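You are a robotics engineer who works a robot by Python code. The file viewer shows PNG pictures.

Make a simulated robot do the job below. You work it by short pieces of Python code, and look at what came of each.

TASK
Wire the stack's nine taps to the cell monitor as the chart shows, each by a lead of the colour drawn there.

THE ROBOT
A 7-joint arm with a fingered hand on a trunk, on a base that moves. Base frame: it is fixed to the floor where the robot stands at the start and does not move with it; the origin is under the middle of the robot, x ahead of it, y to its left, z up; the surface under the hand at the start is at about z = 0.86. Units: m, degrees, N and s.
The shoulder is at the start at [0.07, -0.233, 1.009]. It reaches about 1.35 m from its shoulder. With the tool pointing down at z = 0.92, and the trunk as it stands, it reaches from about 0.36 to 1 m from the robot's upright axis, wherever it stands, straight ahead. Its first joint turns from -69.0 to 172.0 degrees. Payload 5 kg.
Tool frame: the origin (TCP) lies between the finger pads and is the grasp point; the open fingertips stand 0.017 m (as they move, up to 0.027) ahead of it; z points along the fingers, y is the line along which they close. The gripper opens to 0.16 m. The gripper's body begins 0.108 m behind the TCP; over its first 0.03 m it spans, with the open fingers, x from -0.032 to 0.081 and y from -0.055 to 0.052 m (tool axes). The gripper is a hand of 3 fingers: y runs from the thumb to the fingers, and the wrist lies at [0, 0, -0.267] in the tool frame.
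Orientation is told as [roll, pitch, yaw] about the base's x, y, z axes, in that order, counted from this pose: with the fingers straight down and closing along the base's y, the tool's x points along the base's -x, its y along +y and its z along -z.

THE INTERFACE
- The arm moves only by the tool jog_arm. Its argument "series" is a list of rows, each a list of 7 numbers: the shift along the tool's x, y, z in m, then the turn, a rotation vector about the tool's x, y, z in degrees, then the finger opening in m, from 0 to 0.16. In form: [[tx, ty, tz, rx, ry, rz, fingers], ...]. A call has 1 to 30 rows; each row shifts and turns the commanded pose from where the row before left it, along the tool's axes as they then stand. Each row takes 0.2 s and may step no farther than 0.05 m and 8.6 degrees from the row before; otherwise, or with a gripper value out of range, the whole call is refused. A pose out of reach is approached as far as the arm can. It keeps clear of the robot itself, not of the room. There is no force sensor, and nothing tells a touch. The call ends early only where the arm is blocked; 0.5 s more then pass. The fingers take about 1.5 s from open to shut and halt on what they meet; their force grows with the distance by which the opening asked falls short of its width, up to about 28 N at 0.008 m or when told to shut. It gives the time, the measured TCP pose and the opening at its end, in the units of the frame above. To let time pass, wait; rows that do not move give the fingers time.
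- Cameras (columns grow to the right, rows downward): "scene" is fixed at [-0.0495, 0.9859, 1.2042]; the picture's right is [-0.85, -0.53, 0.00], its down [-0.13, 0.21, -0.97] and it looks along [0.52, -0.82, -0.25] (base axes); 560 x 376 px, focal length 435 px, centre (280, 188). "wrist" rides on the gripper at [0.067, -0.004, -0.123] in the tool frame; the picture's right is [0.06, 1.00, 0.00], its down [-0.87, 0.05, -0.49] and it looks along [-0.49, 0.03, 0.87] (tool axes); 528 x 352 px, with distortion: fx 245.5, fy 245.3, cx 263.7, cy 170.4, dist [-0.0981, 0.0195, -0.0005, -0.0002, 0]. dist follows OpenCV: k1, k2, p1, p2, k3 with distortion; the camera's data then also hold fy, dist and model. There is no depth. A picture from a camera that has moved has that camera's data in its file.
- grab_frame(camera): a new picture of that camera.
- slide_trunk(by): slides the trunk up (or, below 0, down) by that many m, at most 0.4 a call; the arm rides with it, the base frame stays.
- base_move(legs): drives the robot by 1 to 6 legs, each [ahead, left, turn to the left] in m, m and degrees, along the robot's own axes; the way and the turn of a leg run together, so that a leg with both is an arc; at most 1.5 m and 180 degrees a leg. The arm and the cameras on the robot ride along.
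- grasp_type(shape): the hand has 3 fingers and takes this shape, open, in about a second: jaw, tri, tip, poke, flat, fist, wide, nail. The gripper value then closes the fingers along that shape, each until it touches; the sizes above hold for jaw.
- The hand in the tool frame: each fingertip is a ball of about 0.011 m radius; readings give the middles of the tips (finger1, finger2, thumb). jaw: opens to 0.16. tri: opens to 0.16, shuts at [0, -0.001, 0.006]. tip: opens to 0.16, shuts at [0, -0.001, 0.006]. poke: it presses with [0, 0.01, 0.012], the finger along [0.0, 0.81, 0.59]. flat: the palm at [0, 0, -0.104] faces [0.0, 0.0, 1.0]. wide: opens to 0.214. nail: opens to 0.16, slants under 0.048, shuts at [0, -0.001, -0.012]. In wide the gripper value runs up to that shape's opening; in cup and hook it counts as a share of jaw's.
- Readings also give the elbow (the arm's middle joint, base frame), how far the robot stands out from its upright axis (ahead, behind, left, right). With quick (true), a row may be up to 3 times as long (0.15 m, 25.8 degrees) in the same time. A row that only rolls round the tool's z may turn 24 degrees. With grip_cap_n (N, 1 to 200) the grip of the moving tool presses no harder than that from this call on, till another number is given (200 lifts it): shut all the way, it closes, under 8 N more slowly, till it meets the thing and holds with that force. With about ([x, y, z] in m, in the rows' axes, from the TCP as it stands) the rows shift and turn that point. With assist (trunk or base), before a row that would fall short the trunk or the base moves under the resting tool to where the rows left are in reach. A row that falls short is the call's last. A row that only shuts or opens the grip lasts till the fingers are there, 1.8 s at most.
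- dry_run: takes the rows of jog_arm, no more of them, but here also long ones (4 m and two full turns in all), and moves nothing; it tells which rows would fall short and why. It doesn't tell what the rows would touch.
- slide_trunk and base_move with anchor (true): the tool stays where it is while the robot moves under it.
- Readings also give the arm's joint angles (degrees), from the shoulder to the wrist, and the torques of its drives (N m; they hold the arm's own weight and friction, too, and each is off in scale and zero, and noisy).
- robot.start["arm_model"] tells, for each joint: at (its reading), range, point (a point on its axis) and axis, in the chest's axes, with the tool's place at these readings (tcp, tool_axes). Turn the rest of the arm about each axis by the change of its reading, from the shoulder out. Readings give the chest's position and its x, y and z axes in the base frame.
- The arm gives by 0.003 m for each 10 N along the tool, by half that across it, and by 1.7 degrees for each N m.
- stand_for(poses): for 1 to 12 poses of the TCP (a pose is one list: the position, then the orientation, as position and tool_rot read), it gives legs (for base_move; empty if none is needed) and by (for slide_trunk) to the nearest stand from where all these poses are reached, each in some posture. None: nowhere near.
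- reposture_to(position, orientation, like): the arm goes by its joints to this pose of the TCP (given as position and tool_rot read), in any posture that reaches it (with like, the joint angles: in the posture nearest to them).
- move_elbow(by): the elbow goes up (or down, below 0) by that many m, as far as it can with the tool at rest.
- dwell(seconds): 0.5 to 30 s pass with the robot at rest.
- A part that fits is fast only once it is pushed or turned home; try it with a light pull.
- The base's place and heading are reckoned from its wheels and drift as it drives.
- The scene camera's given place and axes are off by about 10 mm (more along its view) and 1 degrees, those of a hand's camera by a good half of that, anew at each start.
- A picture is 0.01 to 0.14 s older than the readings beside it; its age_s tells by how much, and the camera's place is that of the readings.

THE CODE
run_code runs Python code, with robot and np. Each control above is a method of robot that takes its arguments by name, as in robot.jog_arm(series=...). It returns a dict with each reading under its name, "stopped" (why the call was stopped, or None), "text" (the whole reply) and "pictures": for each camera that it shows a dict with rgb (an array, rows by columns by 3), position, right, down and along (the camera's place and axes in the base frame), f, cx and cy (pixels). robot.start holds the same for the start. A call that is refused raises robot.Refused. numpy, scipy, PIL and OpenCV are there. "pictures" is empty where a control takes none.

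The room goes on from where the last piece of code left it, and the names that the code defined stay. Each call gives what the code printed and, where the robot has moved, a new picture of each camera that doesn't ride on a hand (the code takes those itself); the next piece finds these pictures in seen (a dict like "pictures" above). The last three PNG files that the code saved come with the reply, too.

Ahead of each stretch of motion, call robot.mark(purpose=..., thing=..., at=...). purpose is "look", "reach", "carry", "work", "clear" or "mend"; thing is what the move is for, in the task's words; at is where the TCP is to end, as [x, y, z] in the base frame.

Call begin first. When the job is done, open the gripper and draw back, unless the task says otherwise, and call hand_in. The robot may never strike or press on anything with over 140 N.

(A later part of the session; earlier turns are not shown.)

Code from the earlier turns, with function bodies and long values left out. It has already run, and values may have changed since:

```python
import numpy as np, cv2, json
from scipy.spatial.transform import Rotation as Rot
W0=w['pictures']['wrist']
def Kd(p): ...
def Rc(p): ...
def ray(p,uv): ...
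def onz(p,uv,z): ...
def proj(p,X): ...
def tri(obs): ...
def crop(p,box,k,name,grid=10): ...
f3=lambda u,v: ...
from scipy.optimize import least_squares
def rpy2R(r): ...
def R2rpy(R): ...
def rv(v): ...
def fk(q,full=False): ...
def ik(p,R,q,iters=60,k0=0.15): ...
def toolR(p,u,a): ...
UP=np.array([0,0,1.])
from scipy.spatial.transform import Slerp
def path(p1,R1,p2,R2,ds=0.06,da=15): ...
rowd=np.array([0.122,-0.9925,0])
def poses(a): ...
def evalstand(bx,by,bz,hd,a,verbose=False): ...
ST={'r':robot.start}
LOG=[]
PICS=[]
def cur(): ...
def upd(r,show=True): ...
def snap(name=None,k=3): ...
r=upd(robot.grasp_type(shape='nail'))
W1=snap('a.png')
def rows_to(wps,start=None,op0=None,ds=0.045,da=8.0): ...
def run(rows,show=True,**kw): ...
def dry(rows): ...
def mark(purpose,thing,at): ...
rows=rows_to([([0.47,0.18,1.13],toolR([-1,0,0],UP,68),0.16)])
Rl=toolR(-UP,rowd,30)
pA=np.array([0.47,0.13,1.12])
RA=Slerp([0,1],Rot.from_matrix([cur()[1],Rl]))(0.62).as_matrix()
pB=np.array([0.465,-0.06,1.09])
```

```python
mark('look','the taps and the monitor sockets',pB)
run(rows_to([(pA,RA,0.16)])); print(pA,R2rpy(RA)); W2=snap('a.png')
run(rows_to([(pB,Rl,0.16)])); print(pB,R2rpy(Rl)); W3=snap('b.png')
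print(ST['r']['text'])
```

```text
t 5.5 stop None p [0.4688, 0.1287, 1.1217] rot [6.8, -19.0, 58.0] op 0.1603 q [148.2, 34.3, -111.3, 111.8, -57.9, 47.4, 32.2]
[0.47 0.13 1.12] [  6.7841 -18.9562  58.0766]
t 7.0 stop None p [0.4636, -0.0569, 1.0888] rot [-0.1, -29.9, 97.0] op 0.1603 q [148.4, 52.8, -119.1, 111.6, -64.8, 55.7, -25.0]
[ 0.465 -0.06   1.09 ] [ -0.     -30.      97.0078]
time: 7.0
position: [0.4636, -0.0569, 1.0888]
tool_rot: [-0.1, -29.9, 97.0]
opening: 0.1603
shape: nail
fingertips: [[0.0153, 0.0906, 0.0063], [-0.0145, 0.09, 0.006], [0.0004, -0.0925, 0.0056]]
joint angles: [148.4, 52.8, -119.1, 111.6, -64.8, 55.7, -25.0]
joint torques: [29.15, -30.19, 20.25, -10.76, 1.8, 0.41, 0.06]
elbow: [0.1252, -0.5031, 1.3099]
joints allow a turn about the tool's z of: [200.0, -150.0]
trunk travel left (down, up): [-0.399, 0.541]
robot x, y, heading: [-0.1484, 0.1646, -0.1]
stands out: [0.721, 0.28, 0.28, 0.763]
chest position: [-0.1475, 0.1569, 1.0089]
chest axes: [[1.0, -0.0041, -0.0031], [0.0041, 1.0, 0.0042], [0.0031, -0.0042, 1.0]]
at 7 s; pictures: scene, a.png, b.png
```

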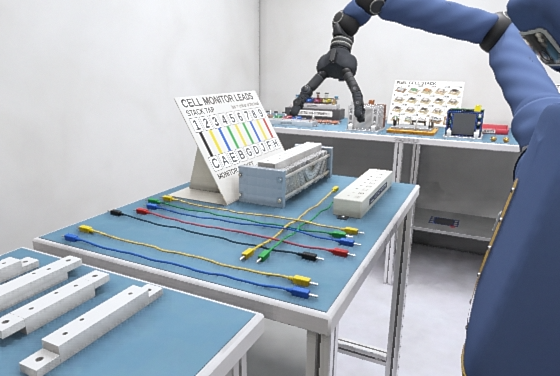

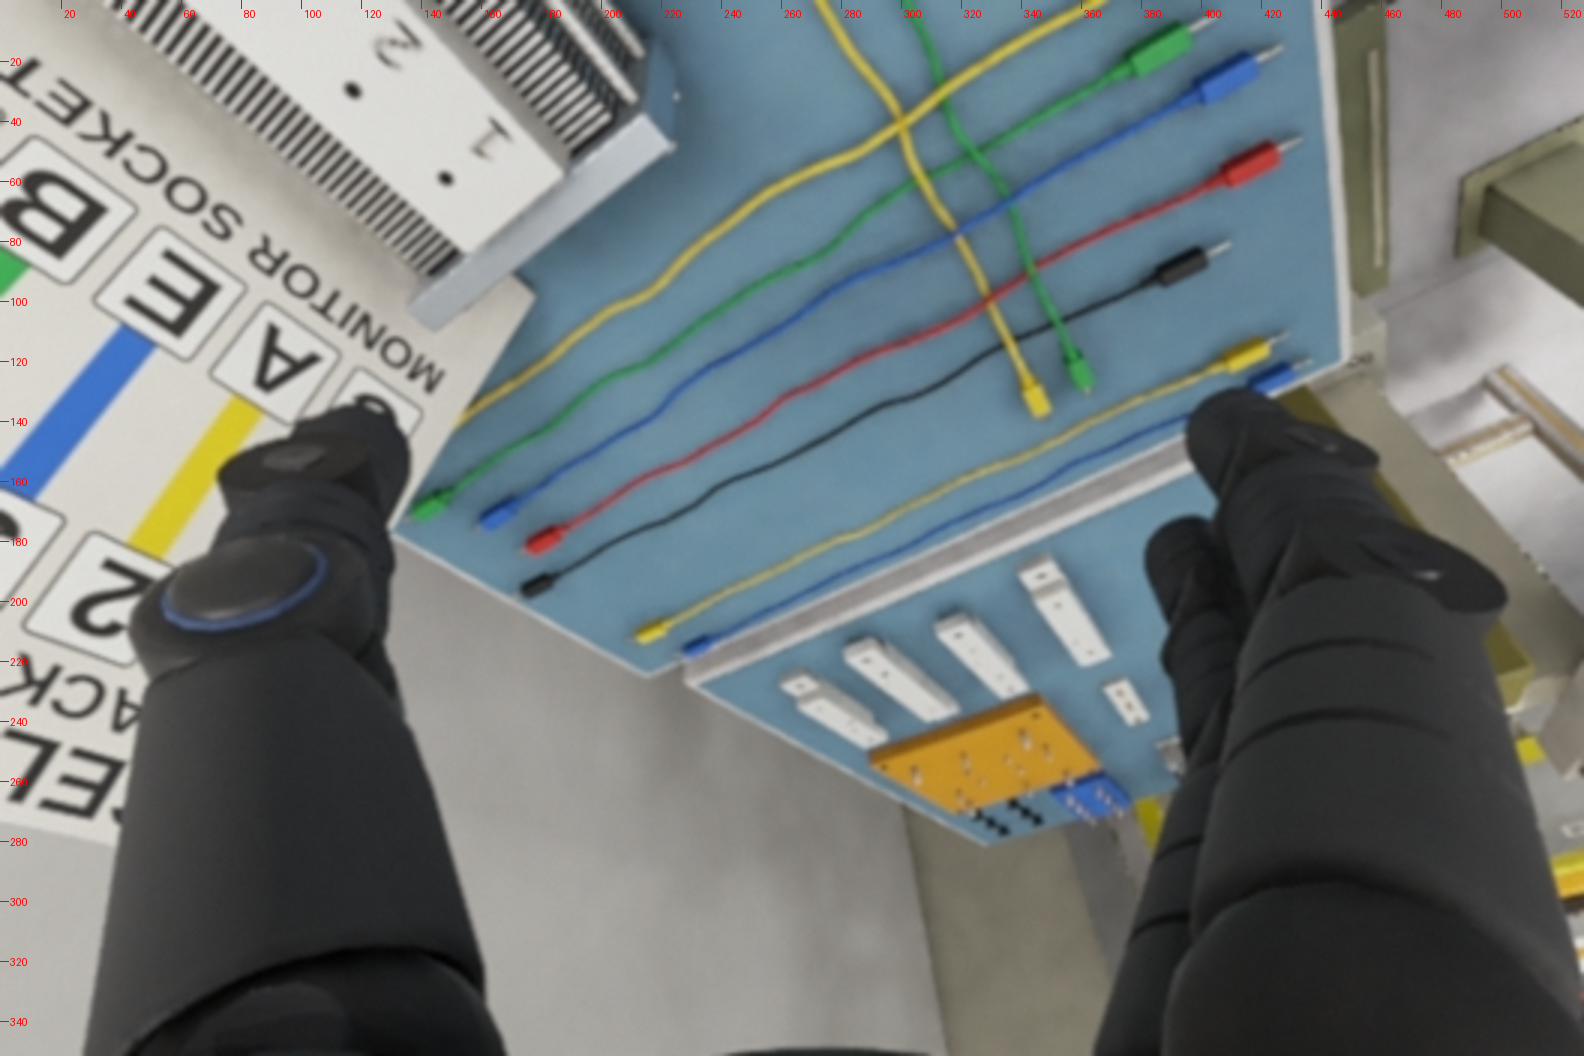

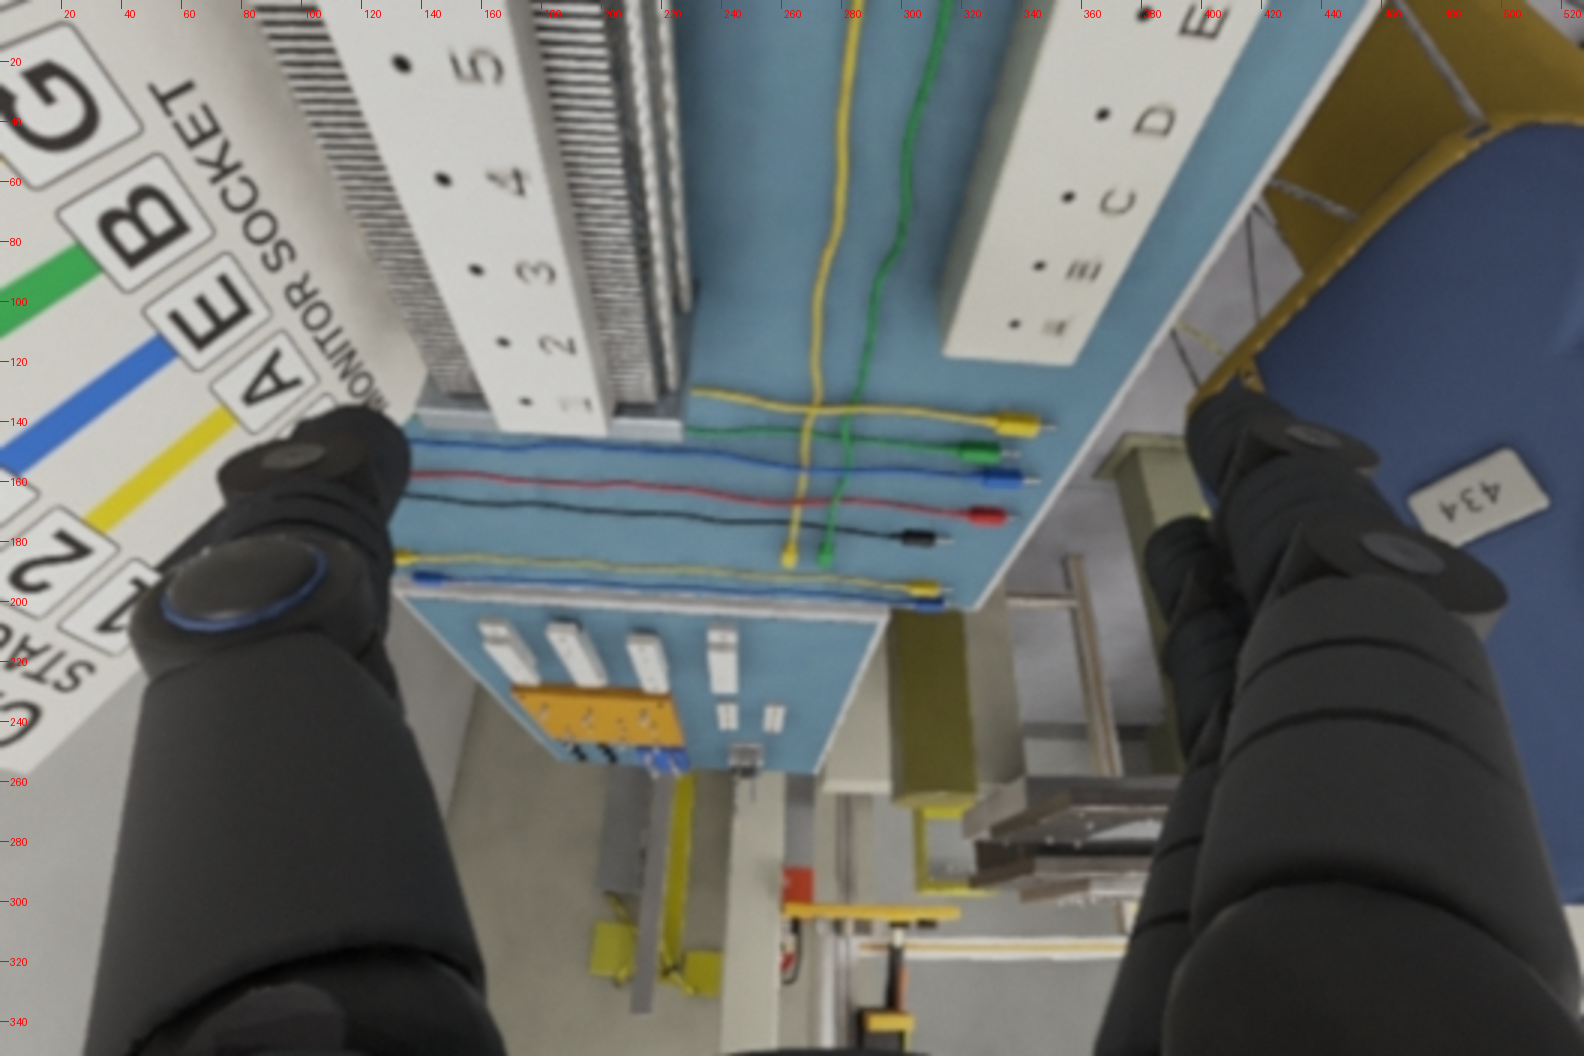

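```python
def blob(p,uv,r=5,it=3):
    g=p['rgb'].astype(float).mean(2); u,v=uv
    for _ in range(it):
        iu,iv=int(round(u)),int(round(v)); y0,x0=max(iv-r,0),max(iu-r,0); w=g[y0:iv+r+1,x0:iu+r+1]
        bg=np.percentile(w,75); d=np.clip(bg-w-0.15*(bg-w.min()),0,None)
        yy,xx=np.mgrid[y0:y0+w.shape[0],x0:x0+w.shape[1]]
        u,v=(d*xx).sum()/d.sum(),(d*yy).sum()/d.sum()
    return np.array([u,v])
def cscore(rgb,c):
    f=rgb.astype(float); r,g,b=f[...,0],f[...,1],f[...,2]; s=r+g+b+30
    if c=='Y': return (np.minimum(r,g)-b)/s*3
    if c=='G': return (g-np.maximum(r,b))/s*3
    if c=='B': return (b-g)/s*3
    if c=='R': return (r-np.maximum(g,b))/s*3
    if c=='K': return 1-s/300
H={ 't1':[(W0,(448,28)),(W1,(189,358)),(W2,(445,178)),(W3,(525,401))],
    't2':[(W0,(369,38)),(W1,(131,364)),(W2,(352,90)),(W3,(503,342))],
    't3':[(W0,(293,49)),(W1,(74,369)),(W3,(476,270))],
    't4':[(W0,(219,60)),(W1,(20,375)),(W3,(443,179))],
    't5':[(W0,(146,71)),(W3,(402,64))]}
OB={k:[(p,blob(p,f3(*u),4)) for p,u in v] for k,v in H.items()}
for k,v in OB.items(): X,e=tri(v); print(k,X,np.array(e).ravel().round(1))
PL={'Kf':[(W0,(987,456)),(W1,(745,619)),(W2,(536,585))],'Rf':[(W0,(939,398)),(W1,(691,574)),(W2,(541,541))],'B1f':[(W0,(879,405)),(W1,(641,580)),(W2,(496,516))],'G1f':[(W0,(827,445)),(W1,(600,612)),(W2,(427,507))],
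 'Y2f':[(W0,(1147,416)),(W1,(883,590)),(W2,(650,632))],'Y3l':[(W1,(793,30)),(W2,(1036,399)),(W3,(789,557))],'G2l':[(W2,(1080,375)),(W3,(826,557))],
 'Kn':[(W2,(1181,266)),(W3,(918,538))],'Rn':[(W2,(1251,164)),(W3,(988,516))],'B1n':[(W2,(1228,80)),(W3,(1001,478))],'G1n':[(W2,(1161,49)),(W3,(980,451))],'Y2n':[(W2,(1247,355)),(W3,(925,589))]}
for k,v in PL.items():
    OB[k]=[(p,np.array(f3(*u))) for p,u in v]; X,e=tri(OB[k]); print(k,X,np.array(e).ravel().round(1))
for k,u in zip('ABCD',[(1014,324),(1039,265),(1068,196),(1102,114)]): print(k,onz(W3,blob(W3,f3(*u)),0.91))
crop(W2,(360,0,440,100),10,'a.png')
```

```text
t1 [0.5591 0.0852 0.9677] [-2.3 -0.4  1.3 -0.4  1.4  0.7 -1.   0. ]
t2 [0.5633 0.0497 0.9675] [-2.3 -0.4  1.3 -0.4  1.4  0.6 -1.1  0.1]
t3 [0.5673 0.0147 0.9674] [-1.8 -0.7  1.6 -0.5 -1.1  0.4]
t4 [ 0.5717 -0.021   0.9674] [-1.7 -0.7  1.5 -0.6 -1.5  0.4]
t5 [ 0.5762 -0.0559  0.965 ] [ 0.1 -0.6 -1.  -0.3]
Kf [0.7901 0.3788 0.865 ] [-1.8  0.2  0.6  0.5  1.1  0.2]
Rf [0.7495 0.338  0.8664] [-2.2 -0.1  0.9  0.6  1.1  0.3]
B1f [0.7573 0.2998 0.8662] [-1.8  0.   0.8  0.5  1.1  0.2]
G1f [0.7881 0.267  0.8679] [-2.2  0.3  0.9  0.4  1.5  0.3]
Y2f [0.7527 0.4817 0.8686] [-1.9  0.7  0.5  0.   1.1  0.4]
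Y3l [0.3951 0.3911 0.868 ] [-0.2  0.1  0.6  0.1 -0.3 -0.2]
G2l [0.3647 0.3832 0.8691] [ 0.7 -0.5 -0.6  0.1]
Kn [0.297  0.3334 0.8682] [ 0.3 -0.2 -0.2  0. ]
Rn [0.255  0.2883 0.8672] [ 0.6 -0.3 -0.4 -0. ]
B1n [0.264  0.24   0.8641] [ 0. -0.  0.  0.]
G1n [0.2934 0.2102 0.8652] [ 0.5 -0.3 -0.3 -0. ]
Y2n [0.2611 0.4221 0.8705] [ 0.5 -0.3 -0.4 -0. ]
A [0.345  0.0527 0.91  ]
B [0.3491 0.0181 0.91  ]
C [ 0.3532 -0.0164  0.91  ]
D [ 0.3572 -0.0509  0.91  ]
at 7 s; pictures: a.png
```

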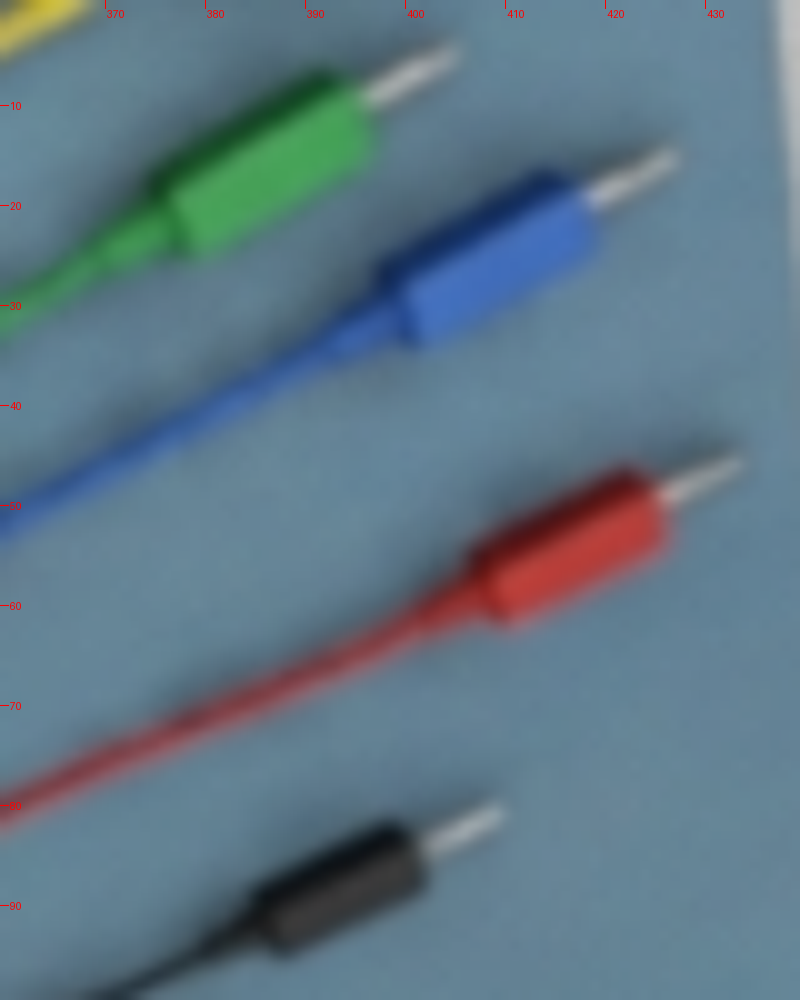

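```python
def hdir(deg): return np.array([np.cos(np.radians(deg)),np.sin(np.radians(deg)),0])
a1=onz(W2,f3(1222,364),.867); a2=onz(W2,f3(1292,334),.867); print(a1,a2,np.degrees(np.arctan2(*(a2-a1)[1::-1])))
pl=np.array([0.260,0.424,0.867]); Rg=toolR(hdir(186),UP,45)
pre=pl+np.array([0.03,0.003,0.075])
mid=np.array([0.38,0.24,1.05]); Rm=Slerp([0,1],Rot.from_matrix([cur()[1],Rg]))(0.55).as_matrix()
rows=rows_to([(mid,Rm,0.03),(pre,Rg,0.03)]); dry(rows)
```

```text
[0.2768 0.4255 0.867 ] [0.2313 0.4233 0.867 ] -177.1791378783255
15 every row is in reach
fingertips at the last pose, as now bent (base frame): [[0.265, 0.514, 0.95], [0.286, 0.516, 0.928], [0.295, 0.334, 0.94]]
at 7 s; pictures: scene
```

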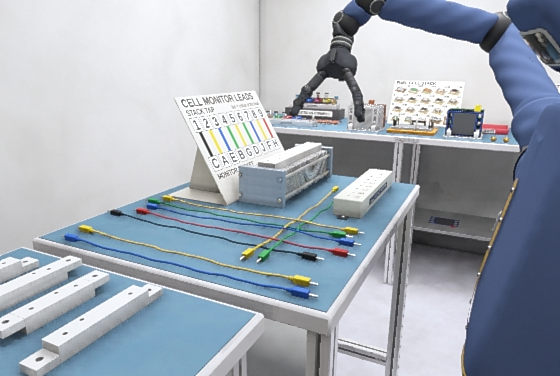

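```python
mark('reach','yellow lead, near plug',pl)
Rg=toolR(hdir(183),UP,45)
rows=rows_to([(mid,Rm,0.03),(pre,Rg,0.03)])
r=run(rows); print(pre,R2rpy(Rg)); print(r['text'])
W4=snap('a.png')
def scene(name=None,box=(200,150,420,320),k=6):
    p=robot.grab_frame(camera='scene')['pictures']['scene']
    if name: crop(p,box,k,name,grid=20)
    return p
S1=scene('b.png',(180,130,400,320))
```

```text
t 11.1 stop None p [0.2884, 0.4252, 0.9443] rot [0.3, 45.1, 3.6] op 0.0309 q [118.4, -3.0, -97.4, 93.5, -69.6, 72.3, 101.7]
[0.29  0.427 0.942] [ 0. 45.  3.]
time: 11.1
position: [0.2884, 0.4252, 0.9443]
tool_rot: [0.3, 45.1, 3.6]
opening: 0.0309
shape: nail
fingertips: [[0.015, 0.0252, -0.0117], [-0.0148, 0.0248, -0.012], [0.0, -0.0275, -0.0125]]
joint angles: [118.4, -3.0, -97.4, 93.5, -69.6, 72.3, 101.7]
joint torques: [42.95, 15.88, 22.44, -8.38, 0.55, 1.55, -0.01]
elbow: [0.4119, -0.0068, 1.2679]
joints allow a turn about the tool's z of: [70.0, -320.0]
trunk travel left (down, up): [-0.399, 0.541]
robot x, y, heading: [-0.1484, 0.1646, -0.1]
stands out: [0.688, 0.28, 0.356, 0.307]
chest position: [-0.146, 0.1611, 1.0086]
chest axes: [[1.0, -0.0039, -0.0044], [0.0039, 1.0, 0.0007], [0.0044, -0.0007, 1.0]]
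at 11 s; pictures: scene, a.png, b.png
```

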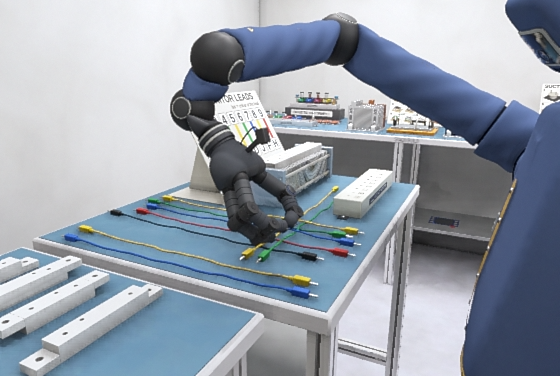

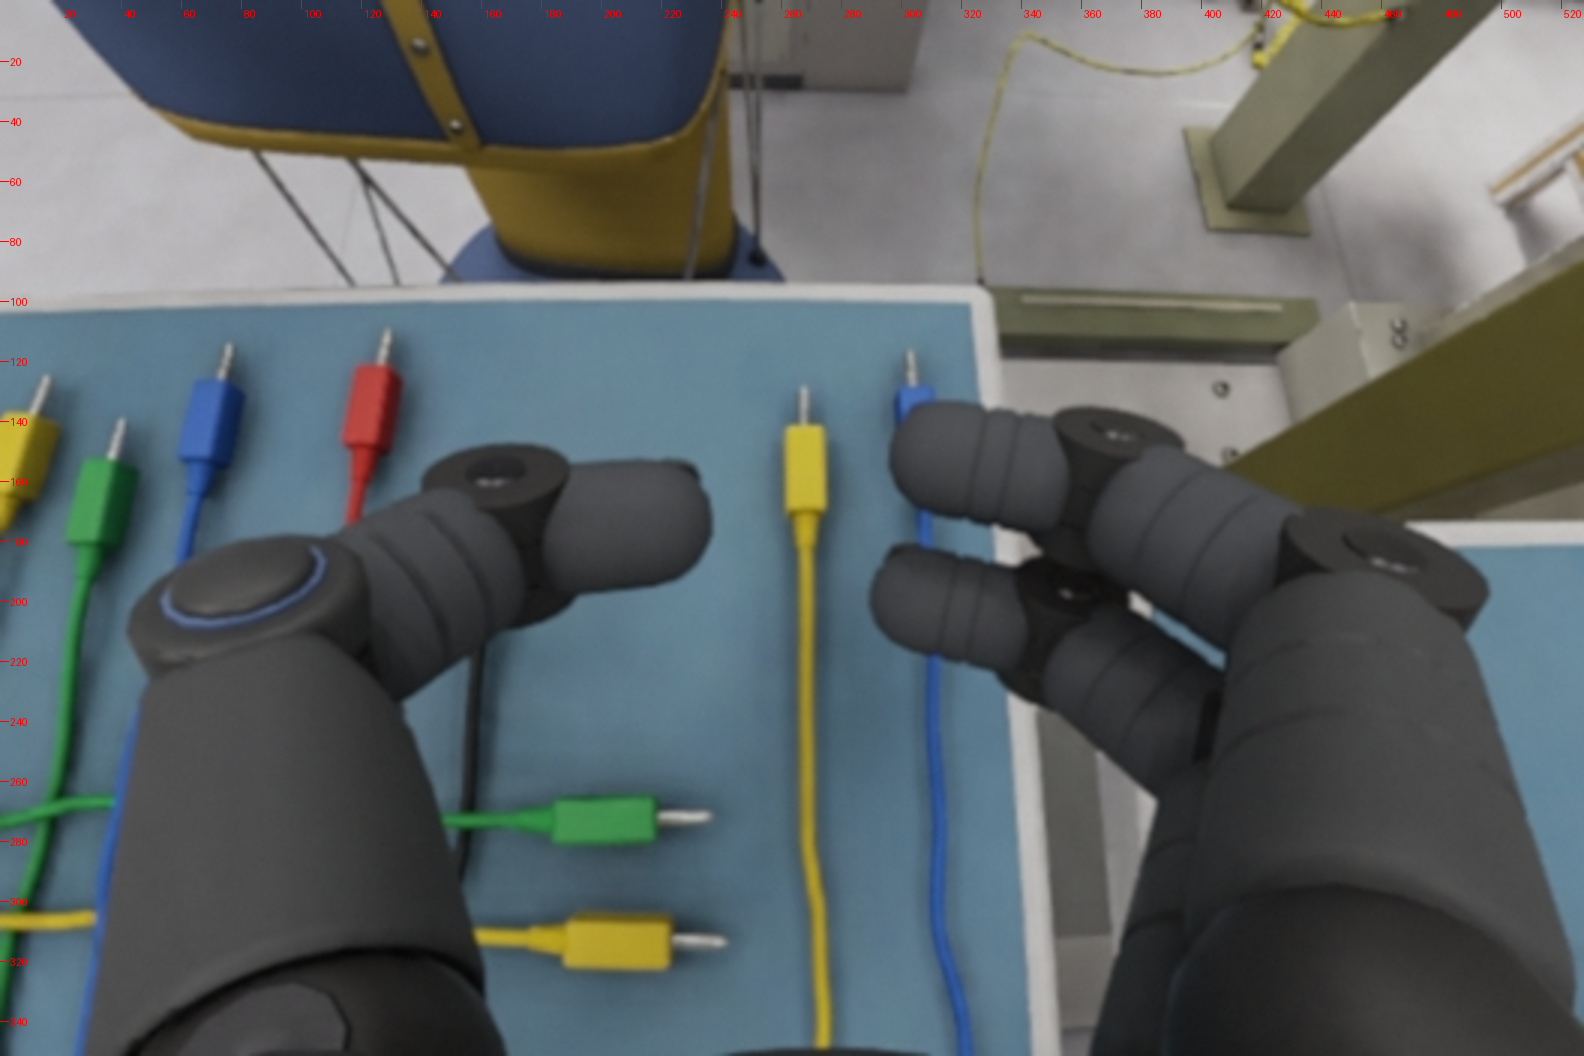

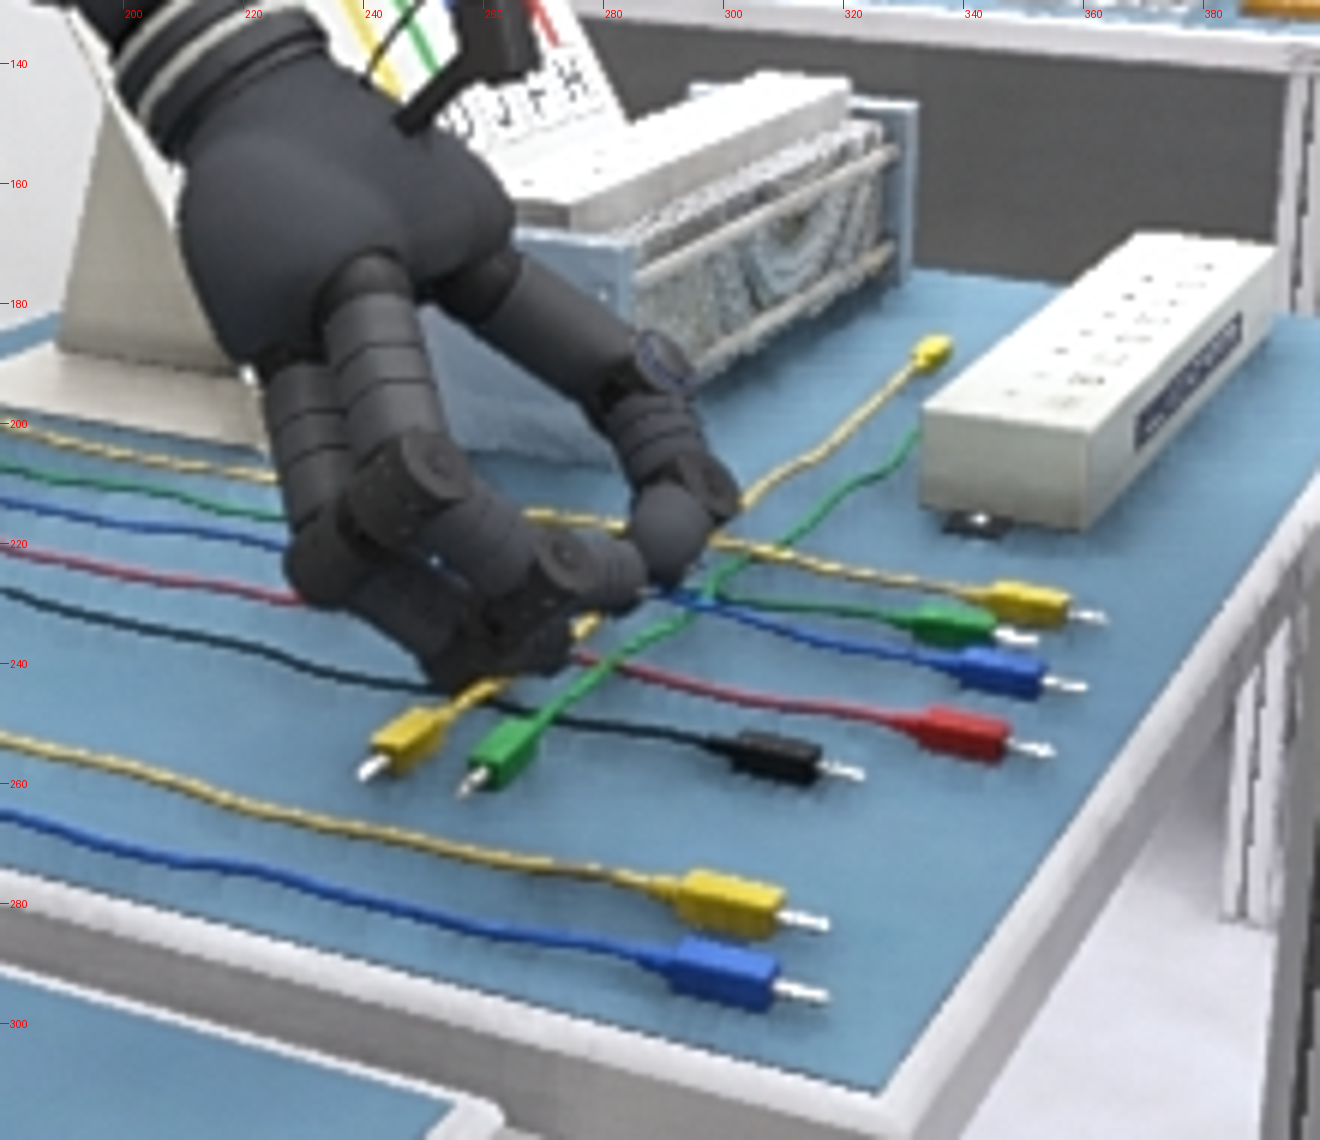

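```python
for n,u in dict(a=(566,915),b=(671,915),c=(671,968),d=(566,968),tip=(727,942),sr=(528,938),g1=(553,797),g2=(656,797),g3=(656,843),g4=(553,843),gt=(712,817),y1=(785,425),y2=(826,425),y3=(828,513),y4=(785,513),yt=(804,385)).items(): print(n,onz(W4,f3(*u),0.872))
crop(W4,(160,250,260,335),14,'a.png'); crop(W4,(180,115,350,230),9,'b.png'); crop(W4,(0,100,150,190),10,'c.png')
```

```text
a [0.3832 0.3807 0.872 ]
b [0.3802 0.4075 0.872 ]
c [0.393  0.4091 0.872 ]
d [0.3959 0.3826 0.872 ]
tip [0.3853 0.4225 0.872 ]
sr [0.3899 0.3719 0.872 ]
g1 [0.3546 0.3727 0.872 ]
g2 [0.3515 0.3997 0.872 ]
g3 [0.363  0.4013 0.872 ]
g4 [0.366  0.3746 0.872 ]
gt [0.355 0.415 0.872]
y1 [0.243  0.4227 0.872 ]
y2 [0.2415 0.4349 0.872 ]
y3 [0.2688 0.4379 0.872 ]
y4 [0.2703 0.4255 0.872 ]
yt [0.2292 0.4271 0.872 ]
at 11 s; pictures: a.png, b.png, c.png
```

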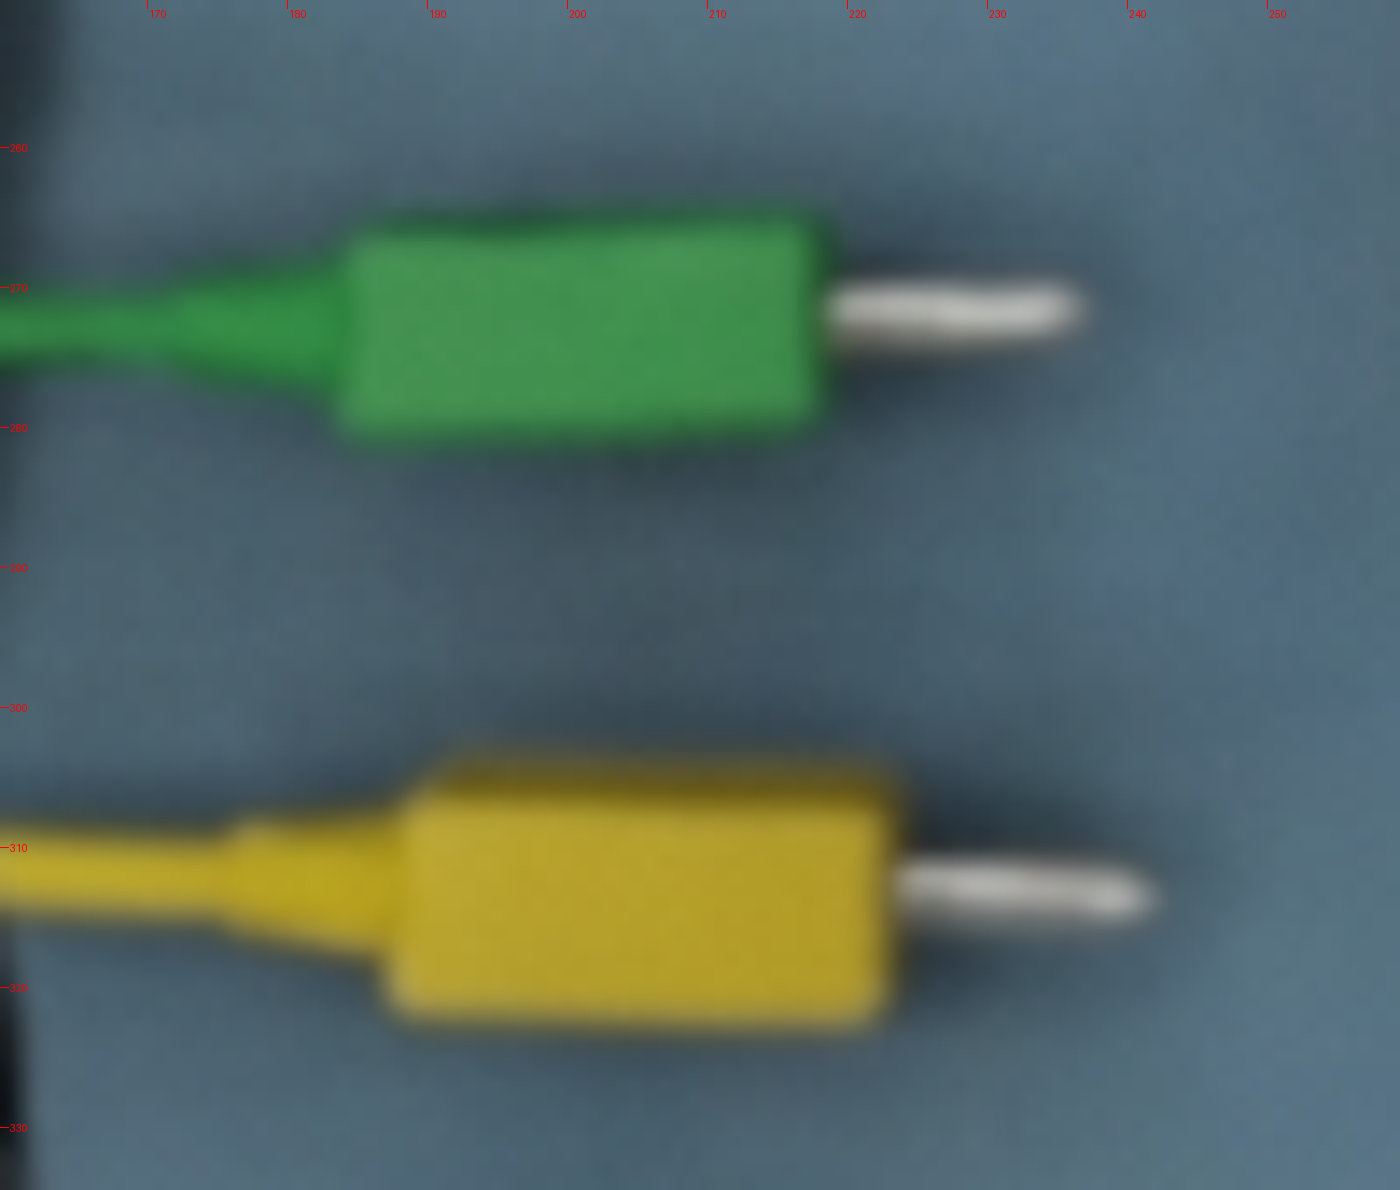

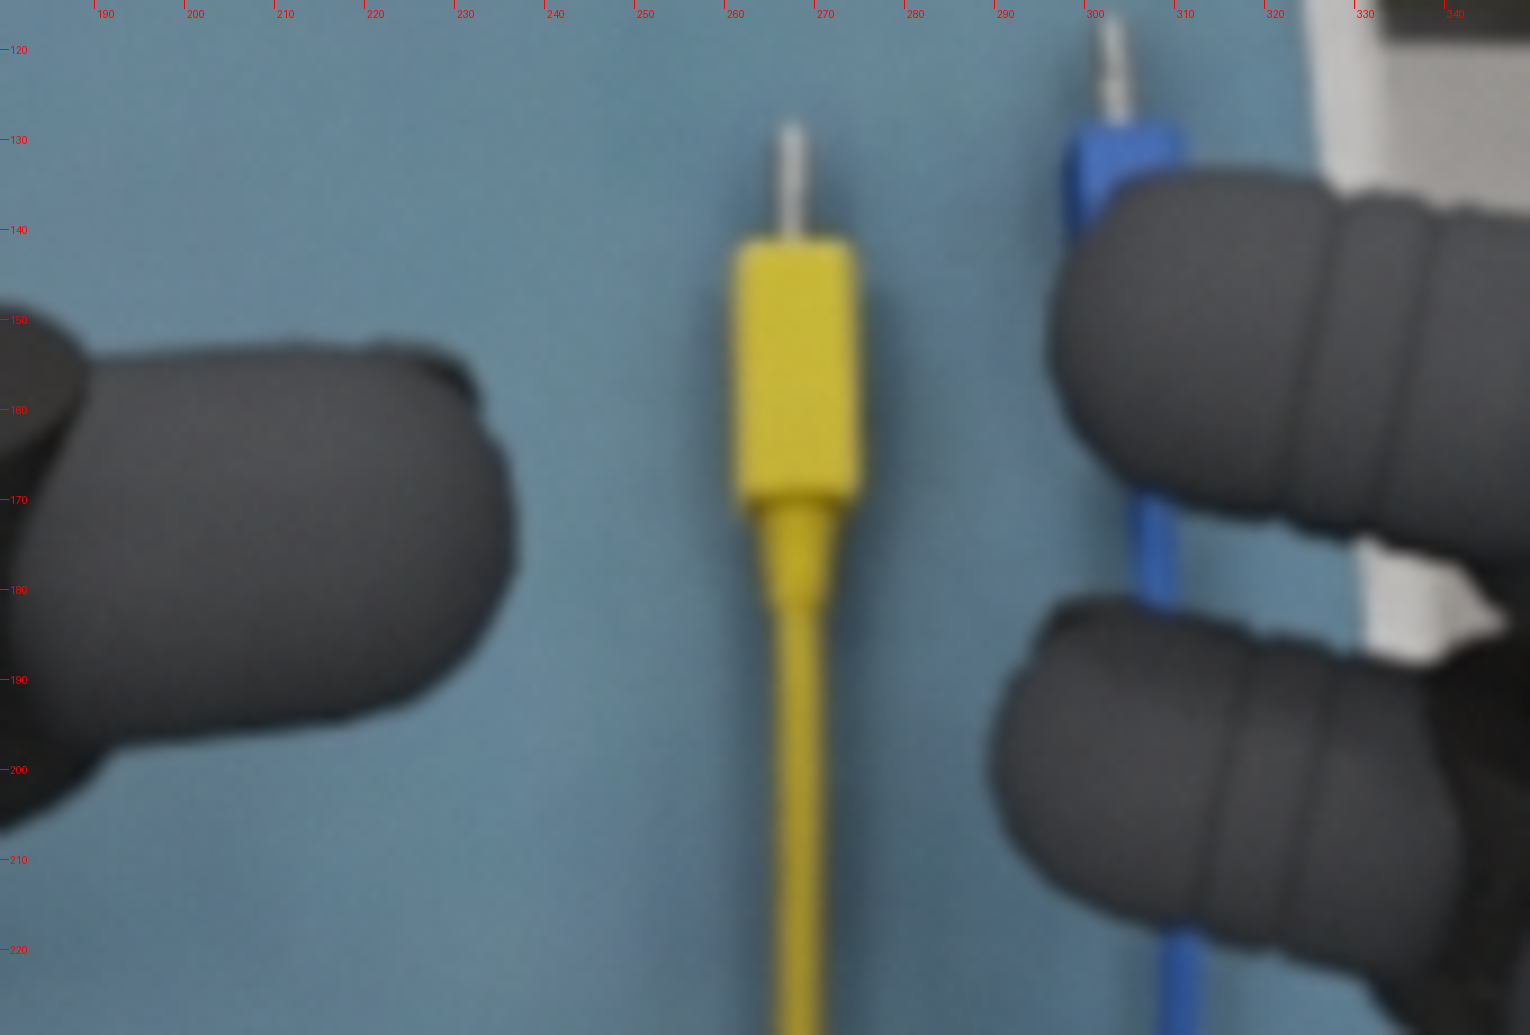

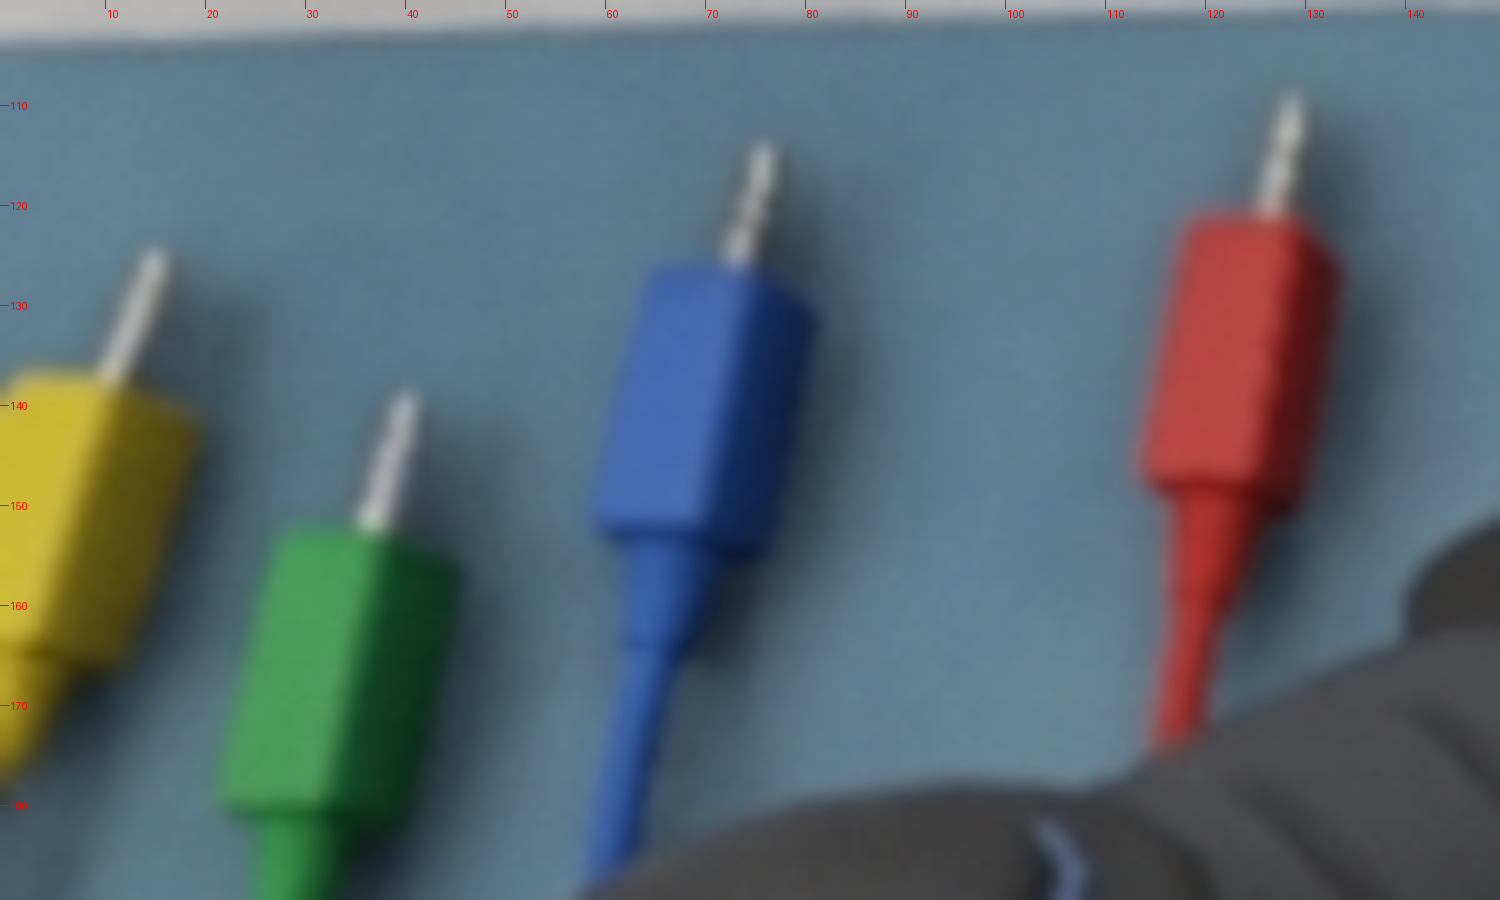

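```python
from scipy.ndimage import map_coordinates, gaussian_filter
from scipy.spatial import ConvexHull
from PIL import ImageDraw
DIM=dict(L=0.0265,W=0.012,r=0.0008,pin=0.0155,sr=0.010)
def fproj(cam,X):
    Y=(np.atleast_2d(X)-cam[0])@cam[1]; x=Y[:,0]/Y[:,2]; y=Y[:,1]/Y[:,2]; K,d=cam[2]
    r2=x*x+y*y; k=1+d[0]*r2+d[1]*r2*r2
    return np.c_[K[0,0]*(x*k+2*d[2]*x*y+d[3]*(r2+2*x*x))+K[0,2],K[1,1]*(y*k+d[2]*(r2+2*y*y)+2*d[3]*x*y)+K[1,2]]
def orth(R): U,_,V=np.linalg.svd(R); return U@V
def cam0(p): return (np.array(p['position']),orth(Rc(p)),Kd(p))
SG=np.array([[a,b,c] for a in(-1,1) for b in(-1,1) for c in(-1,1)],float)
def lin(rgb,c):
    f=rgb.astype(float); r,g,b=f[...,0],f[...,1],f[...,2]
    return {'Y':(r+g)/2-0.85*b,'G':g-0.5*r-0.6*b,'B':b-0.55*g-0.65*r,'R':r-0.8*g,'K':-(r+g+b)/3}[c]
def edge_at(S,u,n,rng=2.5,minc=6):
    t=np.arange(-rng-2,rng+2.01,0.25); P=u+t[:,None]*n
    if P.min()<1 or P[:,0].max()>S.shape[1]-2 or P[:,1].max()>S.shape[0]-2: return None
    tg=np.array([-n[1],n[0]])
    v=np.mean([map_coordinates(S,(P+k*tg)[:,::-1].T,order=1) for k in(-.7,0,.7)],0); g=-np.gradient(v,0.25)
    gs=np.convolve(g,np.ones(5)/5,'same'); m=np.abs(t)<=rng; i=np.argmax(np.where(m,gs,-1e9))
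    if gs[i]<minc/2.5: return None
    w=np.clip(g-0.35*gs[i],0,None)*(np.abs(t-t[i])<=1.75)
    return u+n*(w*t).sum()/w.sum()
def plug_edges(p,cam,c,Rp,col,mask=None,rng=2.5):
    S=lin(p['rgb'],col); h=np.array([DIM['L'],DIM['W'],DIM['W']])/2-DIM['r']
    U=fproj(cam,c+(SG*h)@Rp.T); hull=ConvexHull(U).vertices; cen=U.mean(0); out=[]
    pxm=cam[2][0][0,0]/((c-cam[0])@cam[1][:,2])
    ex=[(fproj(cam,c+Rp[:,0]*s)[0],r*pxm) for s,r in [(DIM['L']/2+k,0.002) for k in np.arange(0,.016,.001)]+[(-DIM['L']/2-k,0.004-k*.15) for k in np.arange(0,.016,.001)]]
    for i,j in zip(hull,np.roll(hull,-1)):
        d=U[j]-U[i]; l=np.linalg.norm(d)
        if l<4: continue
        n=np.array([d[1],-d[0]])/l; n*=np.sign(n@(U[i]-cen))
        for s in np.linspace(1.2/l,1-1.2/l,max(2,int(l/1.5))):
            u=U[i]+d*s+n*DIM['r']*pxm
            if any(np.linalg.norm(u-e)<r+0.8 for e,r in ex): continue
            if mask is not None and mask(u,n): continue
            m=edge_at(S,u,n,rng)
            if m is not None: out.append(np.r_[SG[i]*(1-s)+SG[j]*s,m,n])
    return np.array(out).reshape(-1,7)
def plug_res(E,cam,c,Rp,dim=None):
    dim=dim or DIM; h=np.array([dim['L'],dim['W'],dim['W']])/2-dim['r']; X=c+(E[:,:3]*h)@Rp.T
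    pxm=cam[2][0][0,0]/((c-cam[0])@cam[1][:,2])
    return ((fproj(cam,X)-E[:,3:5])*E[:,5:7]).sum(1)+dim['r']*pxm
def flatR(yaw): d=hdir(yaw); return np.array([d,np.cross(UP,d),UP]).T
def fit_flat(p,cam,c,yaw,col,mask=None):
    c=np.array(c,float)
    for rng in (4,3,2,1.5):
        E=plug_edges(p,cam,c,flatR(yaw),col,mask,rng)
        f=lambda x:np.r_[plug_res(E,cam,c+[x[0]/1e3,x[1]/1e3,0],flatR(yaw+x[2])),x*0.03]
        o=least_squares(f,np.zeros(3),loss='soft_l1',f_scale=0.3); c=c+[o.x[0]/1e3,o.x[1]/1e3,0]; yaw+=o.x[2]
    return c,yaw,E,np.sqrt(np.mean(o.fun[:-3]**2))
def draw_plug(im,box,k,cam,c,Rp,E=None,col=(255,0,255)):
    d=ImageDraw.Draw(im); T=lambda u:tuple((np.array(u)-box[:2]+.5)*k)
    U=fproj(cam,c+(SG*np.array([DIM['L'],DIM['W'],DIM['W']])/2)@Rp.T)
    for i in range(8):
        for j in range(i):
            if np.abs(SG[i]-SG[j]).sum()==2: d.line([T(U[i]),T(U[j])],fill=col)
    a=fproj(cam,[c+Rp[:,0]*DIM['L']/2,c+Rp[:,0]*(DIM['L']/2+DIM['pin'])]); d.line([T(a[0]),T(a[1])],fill=col)
    if E is not None:
        for e in E: x,y=T(e[3:5]); d.ellipse([x-1.5,y-1.5,x+1.5,y+1.5],fill=(0,255,255))
PL['Y3l'].append((W4,(618,941))); PL['G2l'].append((W4,(605,820))); PL['Y2n'].append((W4,(806,470))); PL['Rn'].append((W4,(371,407))); PL['B1n'].append((W4,(211,421))); PL['G1n'].append((W4,(101,502)))
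PL['Y1n']=[(W3,(1018,424)),(W4,(22,455))]; PL['Y1f']=[(W0,(771,427)),(W1,(551,599))]
YAW={k:(0 if k[-1]=='f' else 183 if k[-1]=='n' else 97) for k in PL}
PE={};PC={}
for k,v in PL.items():
    PE[k]=[]
    for p,u in v:
        c,y,E,rms=fit_flat(p,cam0(p),onz(p,f3(*u),0.867),YAW[k],k[0]); print(k,p['id'],c,round(y,1),len(E),round(rms,2))
        PE[k].append((p,E)); PC[k]=(c,y)
im=crop(W4,(0,100,280,340),6,None)
for k,v in PE.items():
    for p,E in v:
        if p is W4: draw_plug(im,np.array((0,100,280,340)),6,cam0(W4),PC[k][0],flatR(PC[k][1]),E)
im.save('a.png')
```

```text
Kf 0 [0.7878 0.3815 0.867 ] 4.1 15 0.2
Kf 1 [0.7852 0.378  0.867 ] 8.3 10 0.57
Kf 2 [0.792  0.3759 0.867 ] 4.1 10 0.56
Rf 0 [0.747  0.3415 0.867 ] 5.3 16 0.36
Rf 1 [0.7511 0.3363 0.867 ] 5.9 12 0.32
Rf 2 [0.7405 0.3342 0.867 ] 1.9 11 0.84
B1f 0 [0.7608 0.3035 0.867 ] 7.5 14 0.19
B1f 1 [0.7554 0.2973 0.867 ] 6.8 13 0.42
B1f 2 [0.7535 0.2966 0.867 ] 0.8 11 0.72
G1f 0 [0.7895 0.2714 0.867 ] 6.4 14 0.1
G1f 1 [0.7864 0.2657 0.867 ] 4.1 12 0.64
G1f 2 [0.784  0.2652 0.867 ] -3.1 11 0.86
Y2f 0 [0.7501 0.4859 0.867 ] -0.1 15 0.82
Y2f 1 [0.7568 0.4814 0.867 ] 5.8 10 0.3
Y2f 2 [0.7572 0.4822 0.867 ] -2.6 8 0.75
Y3l 1 [0.3949 0.3915 0.867 ] 95.0 22 0.17
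Y3l 2 [0.3955 0.3946 0.867 ] 97.7 10 0.21
Y3l 3 [0.394  0.3957 0.867 ] 92.8 4 0.34
Y3l 4 [0.3892 0.3942 0.867 ] 98.3 52 1.06
G2l 2 [0.3646 0.3907 0.867 ] 98.4 11 0.18
G2l 3 [0.3634 0.3882 0.867 ] 97.7 4 0.26
G2l 4 [0.3592 0.3862 0.867 ] 98.4 45 0.62
Kn 2 [0.2975 0.335  0.867 ] 187.7 25 0.65
Kn 3 [0.295  0.3346 0.867 ] 181.5 12 0.64
Rn 2 [0.2561 0.2898 0.867 ] 169.4 29 1.32
Rn 3 [0.2546 0.2921 0.867 ] 164.4 14 0.9
Rn 4 [0.2505 0.2948 0.867 ] 189.0 45 0.91
B1n 2 [0.2671 0.2368 0.867 ] 180.6 31 0.84
B1n 3 [0.2657 0.2364 0.867 ] 179.7 15 0.33
B1n 4 [0.2608 0.2434 0.867 ] 190.6 45 0.98
G1n 2 [0.2968 0.2091 0.867 ] 180.4 30 0.94
G1n 3 [0.2948 0.21   0.867 ] 187.2 15 0.61
G1n 4 [0.2903 0.2158 0.867 ] 182.7 49 1.03
Y2n 2 [0.2631 0.4251 0.867 ] 193.4 18 0.79
Y2n 3 [0.2572 0.4291 0.867 ] 186.5 10 0.29
Y2n 4 [0.2556 0.4302 0.867 ] 185.9 39 0.4
Y1n 3 [0.2831 0.1744 0.867 ] 177.6 17 0.75
Y1n 4 [0.2783 0.1806 0.867 ] 183.8 27 0.3
Y1f 0 [0.779  0.2338 0.867 ] 7.2 14 0.17
Y1f 1 [0.7751 0.2276 0.867 ] -1.4 13 0.73
at 11 s; pictures: a.png
```

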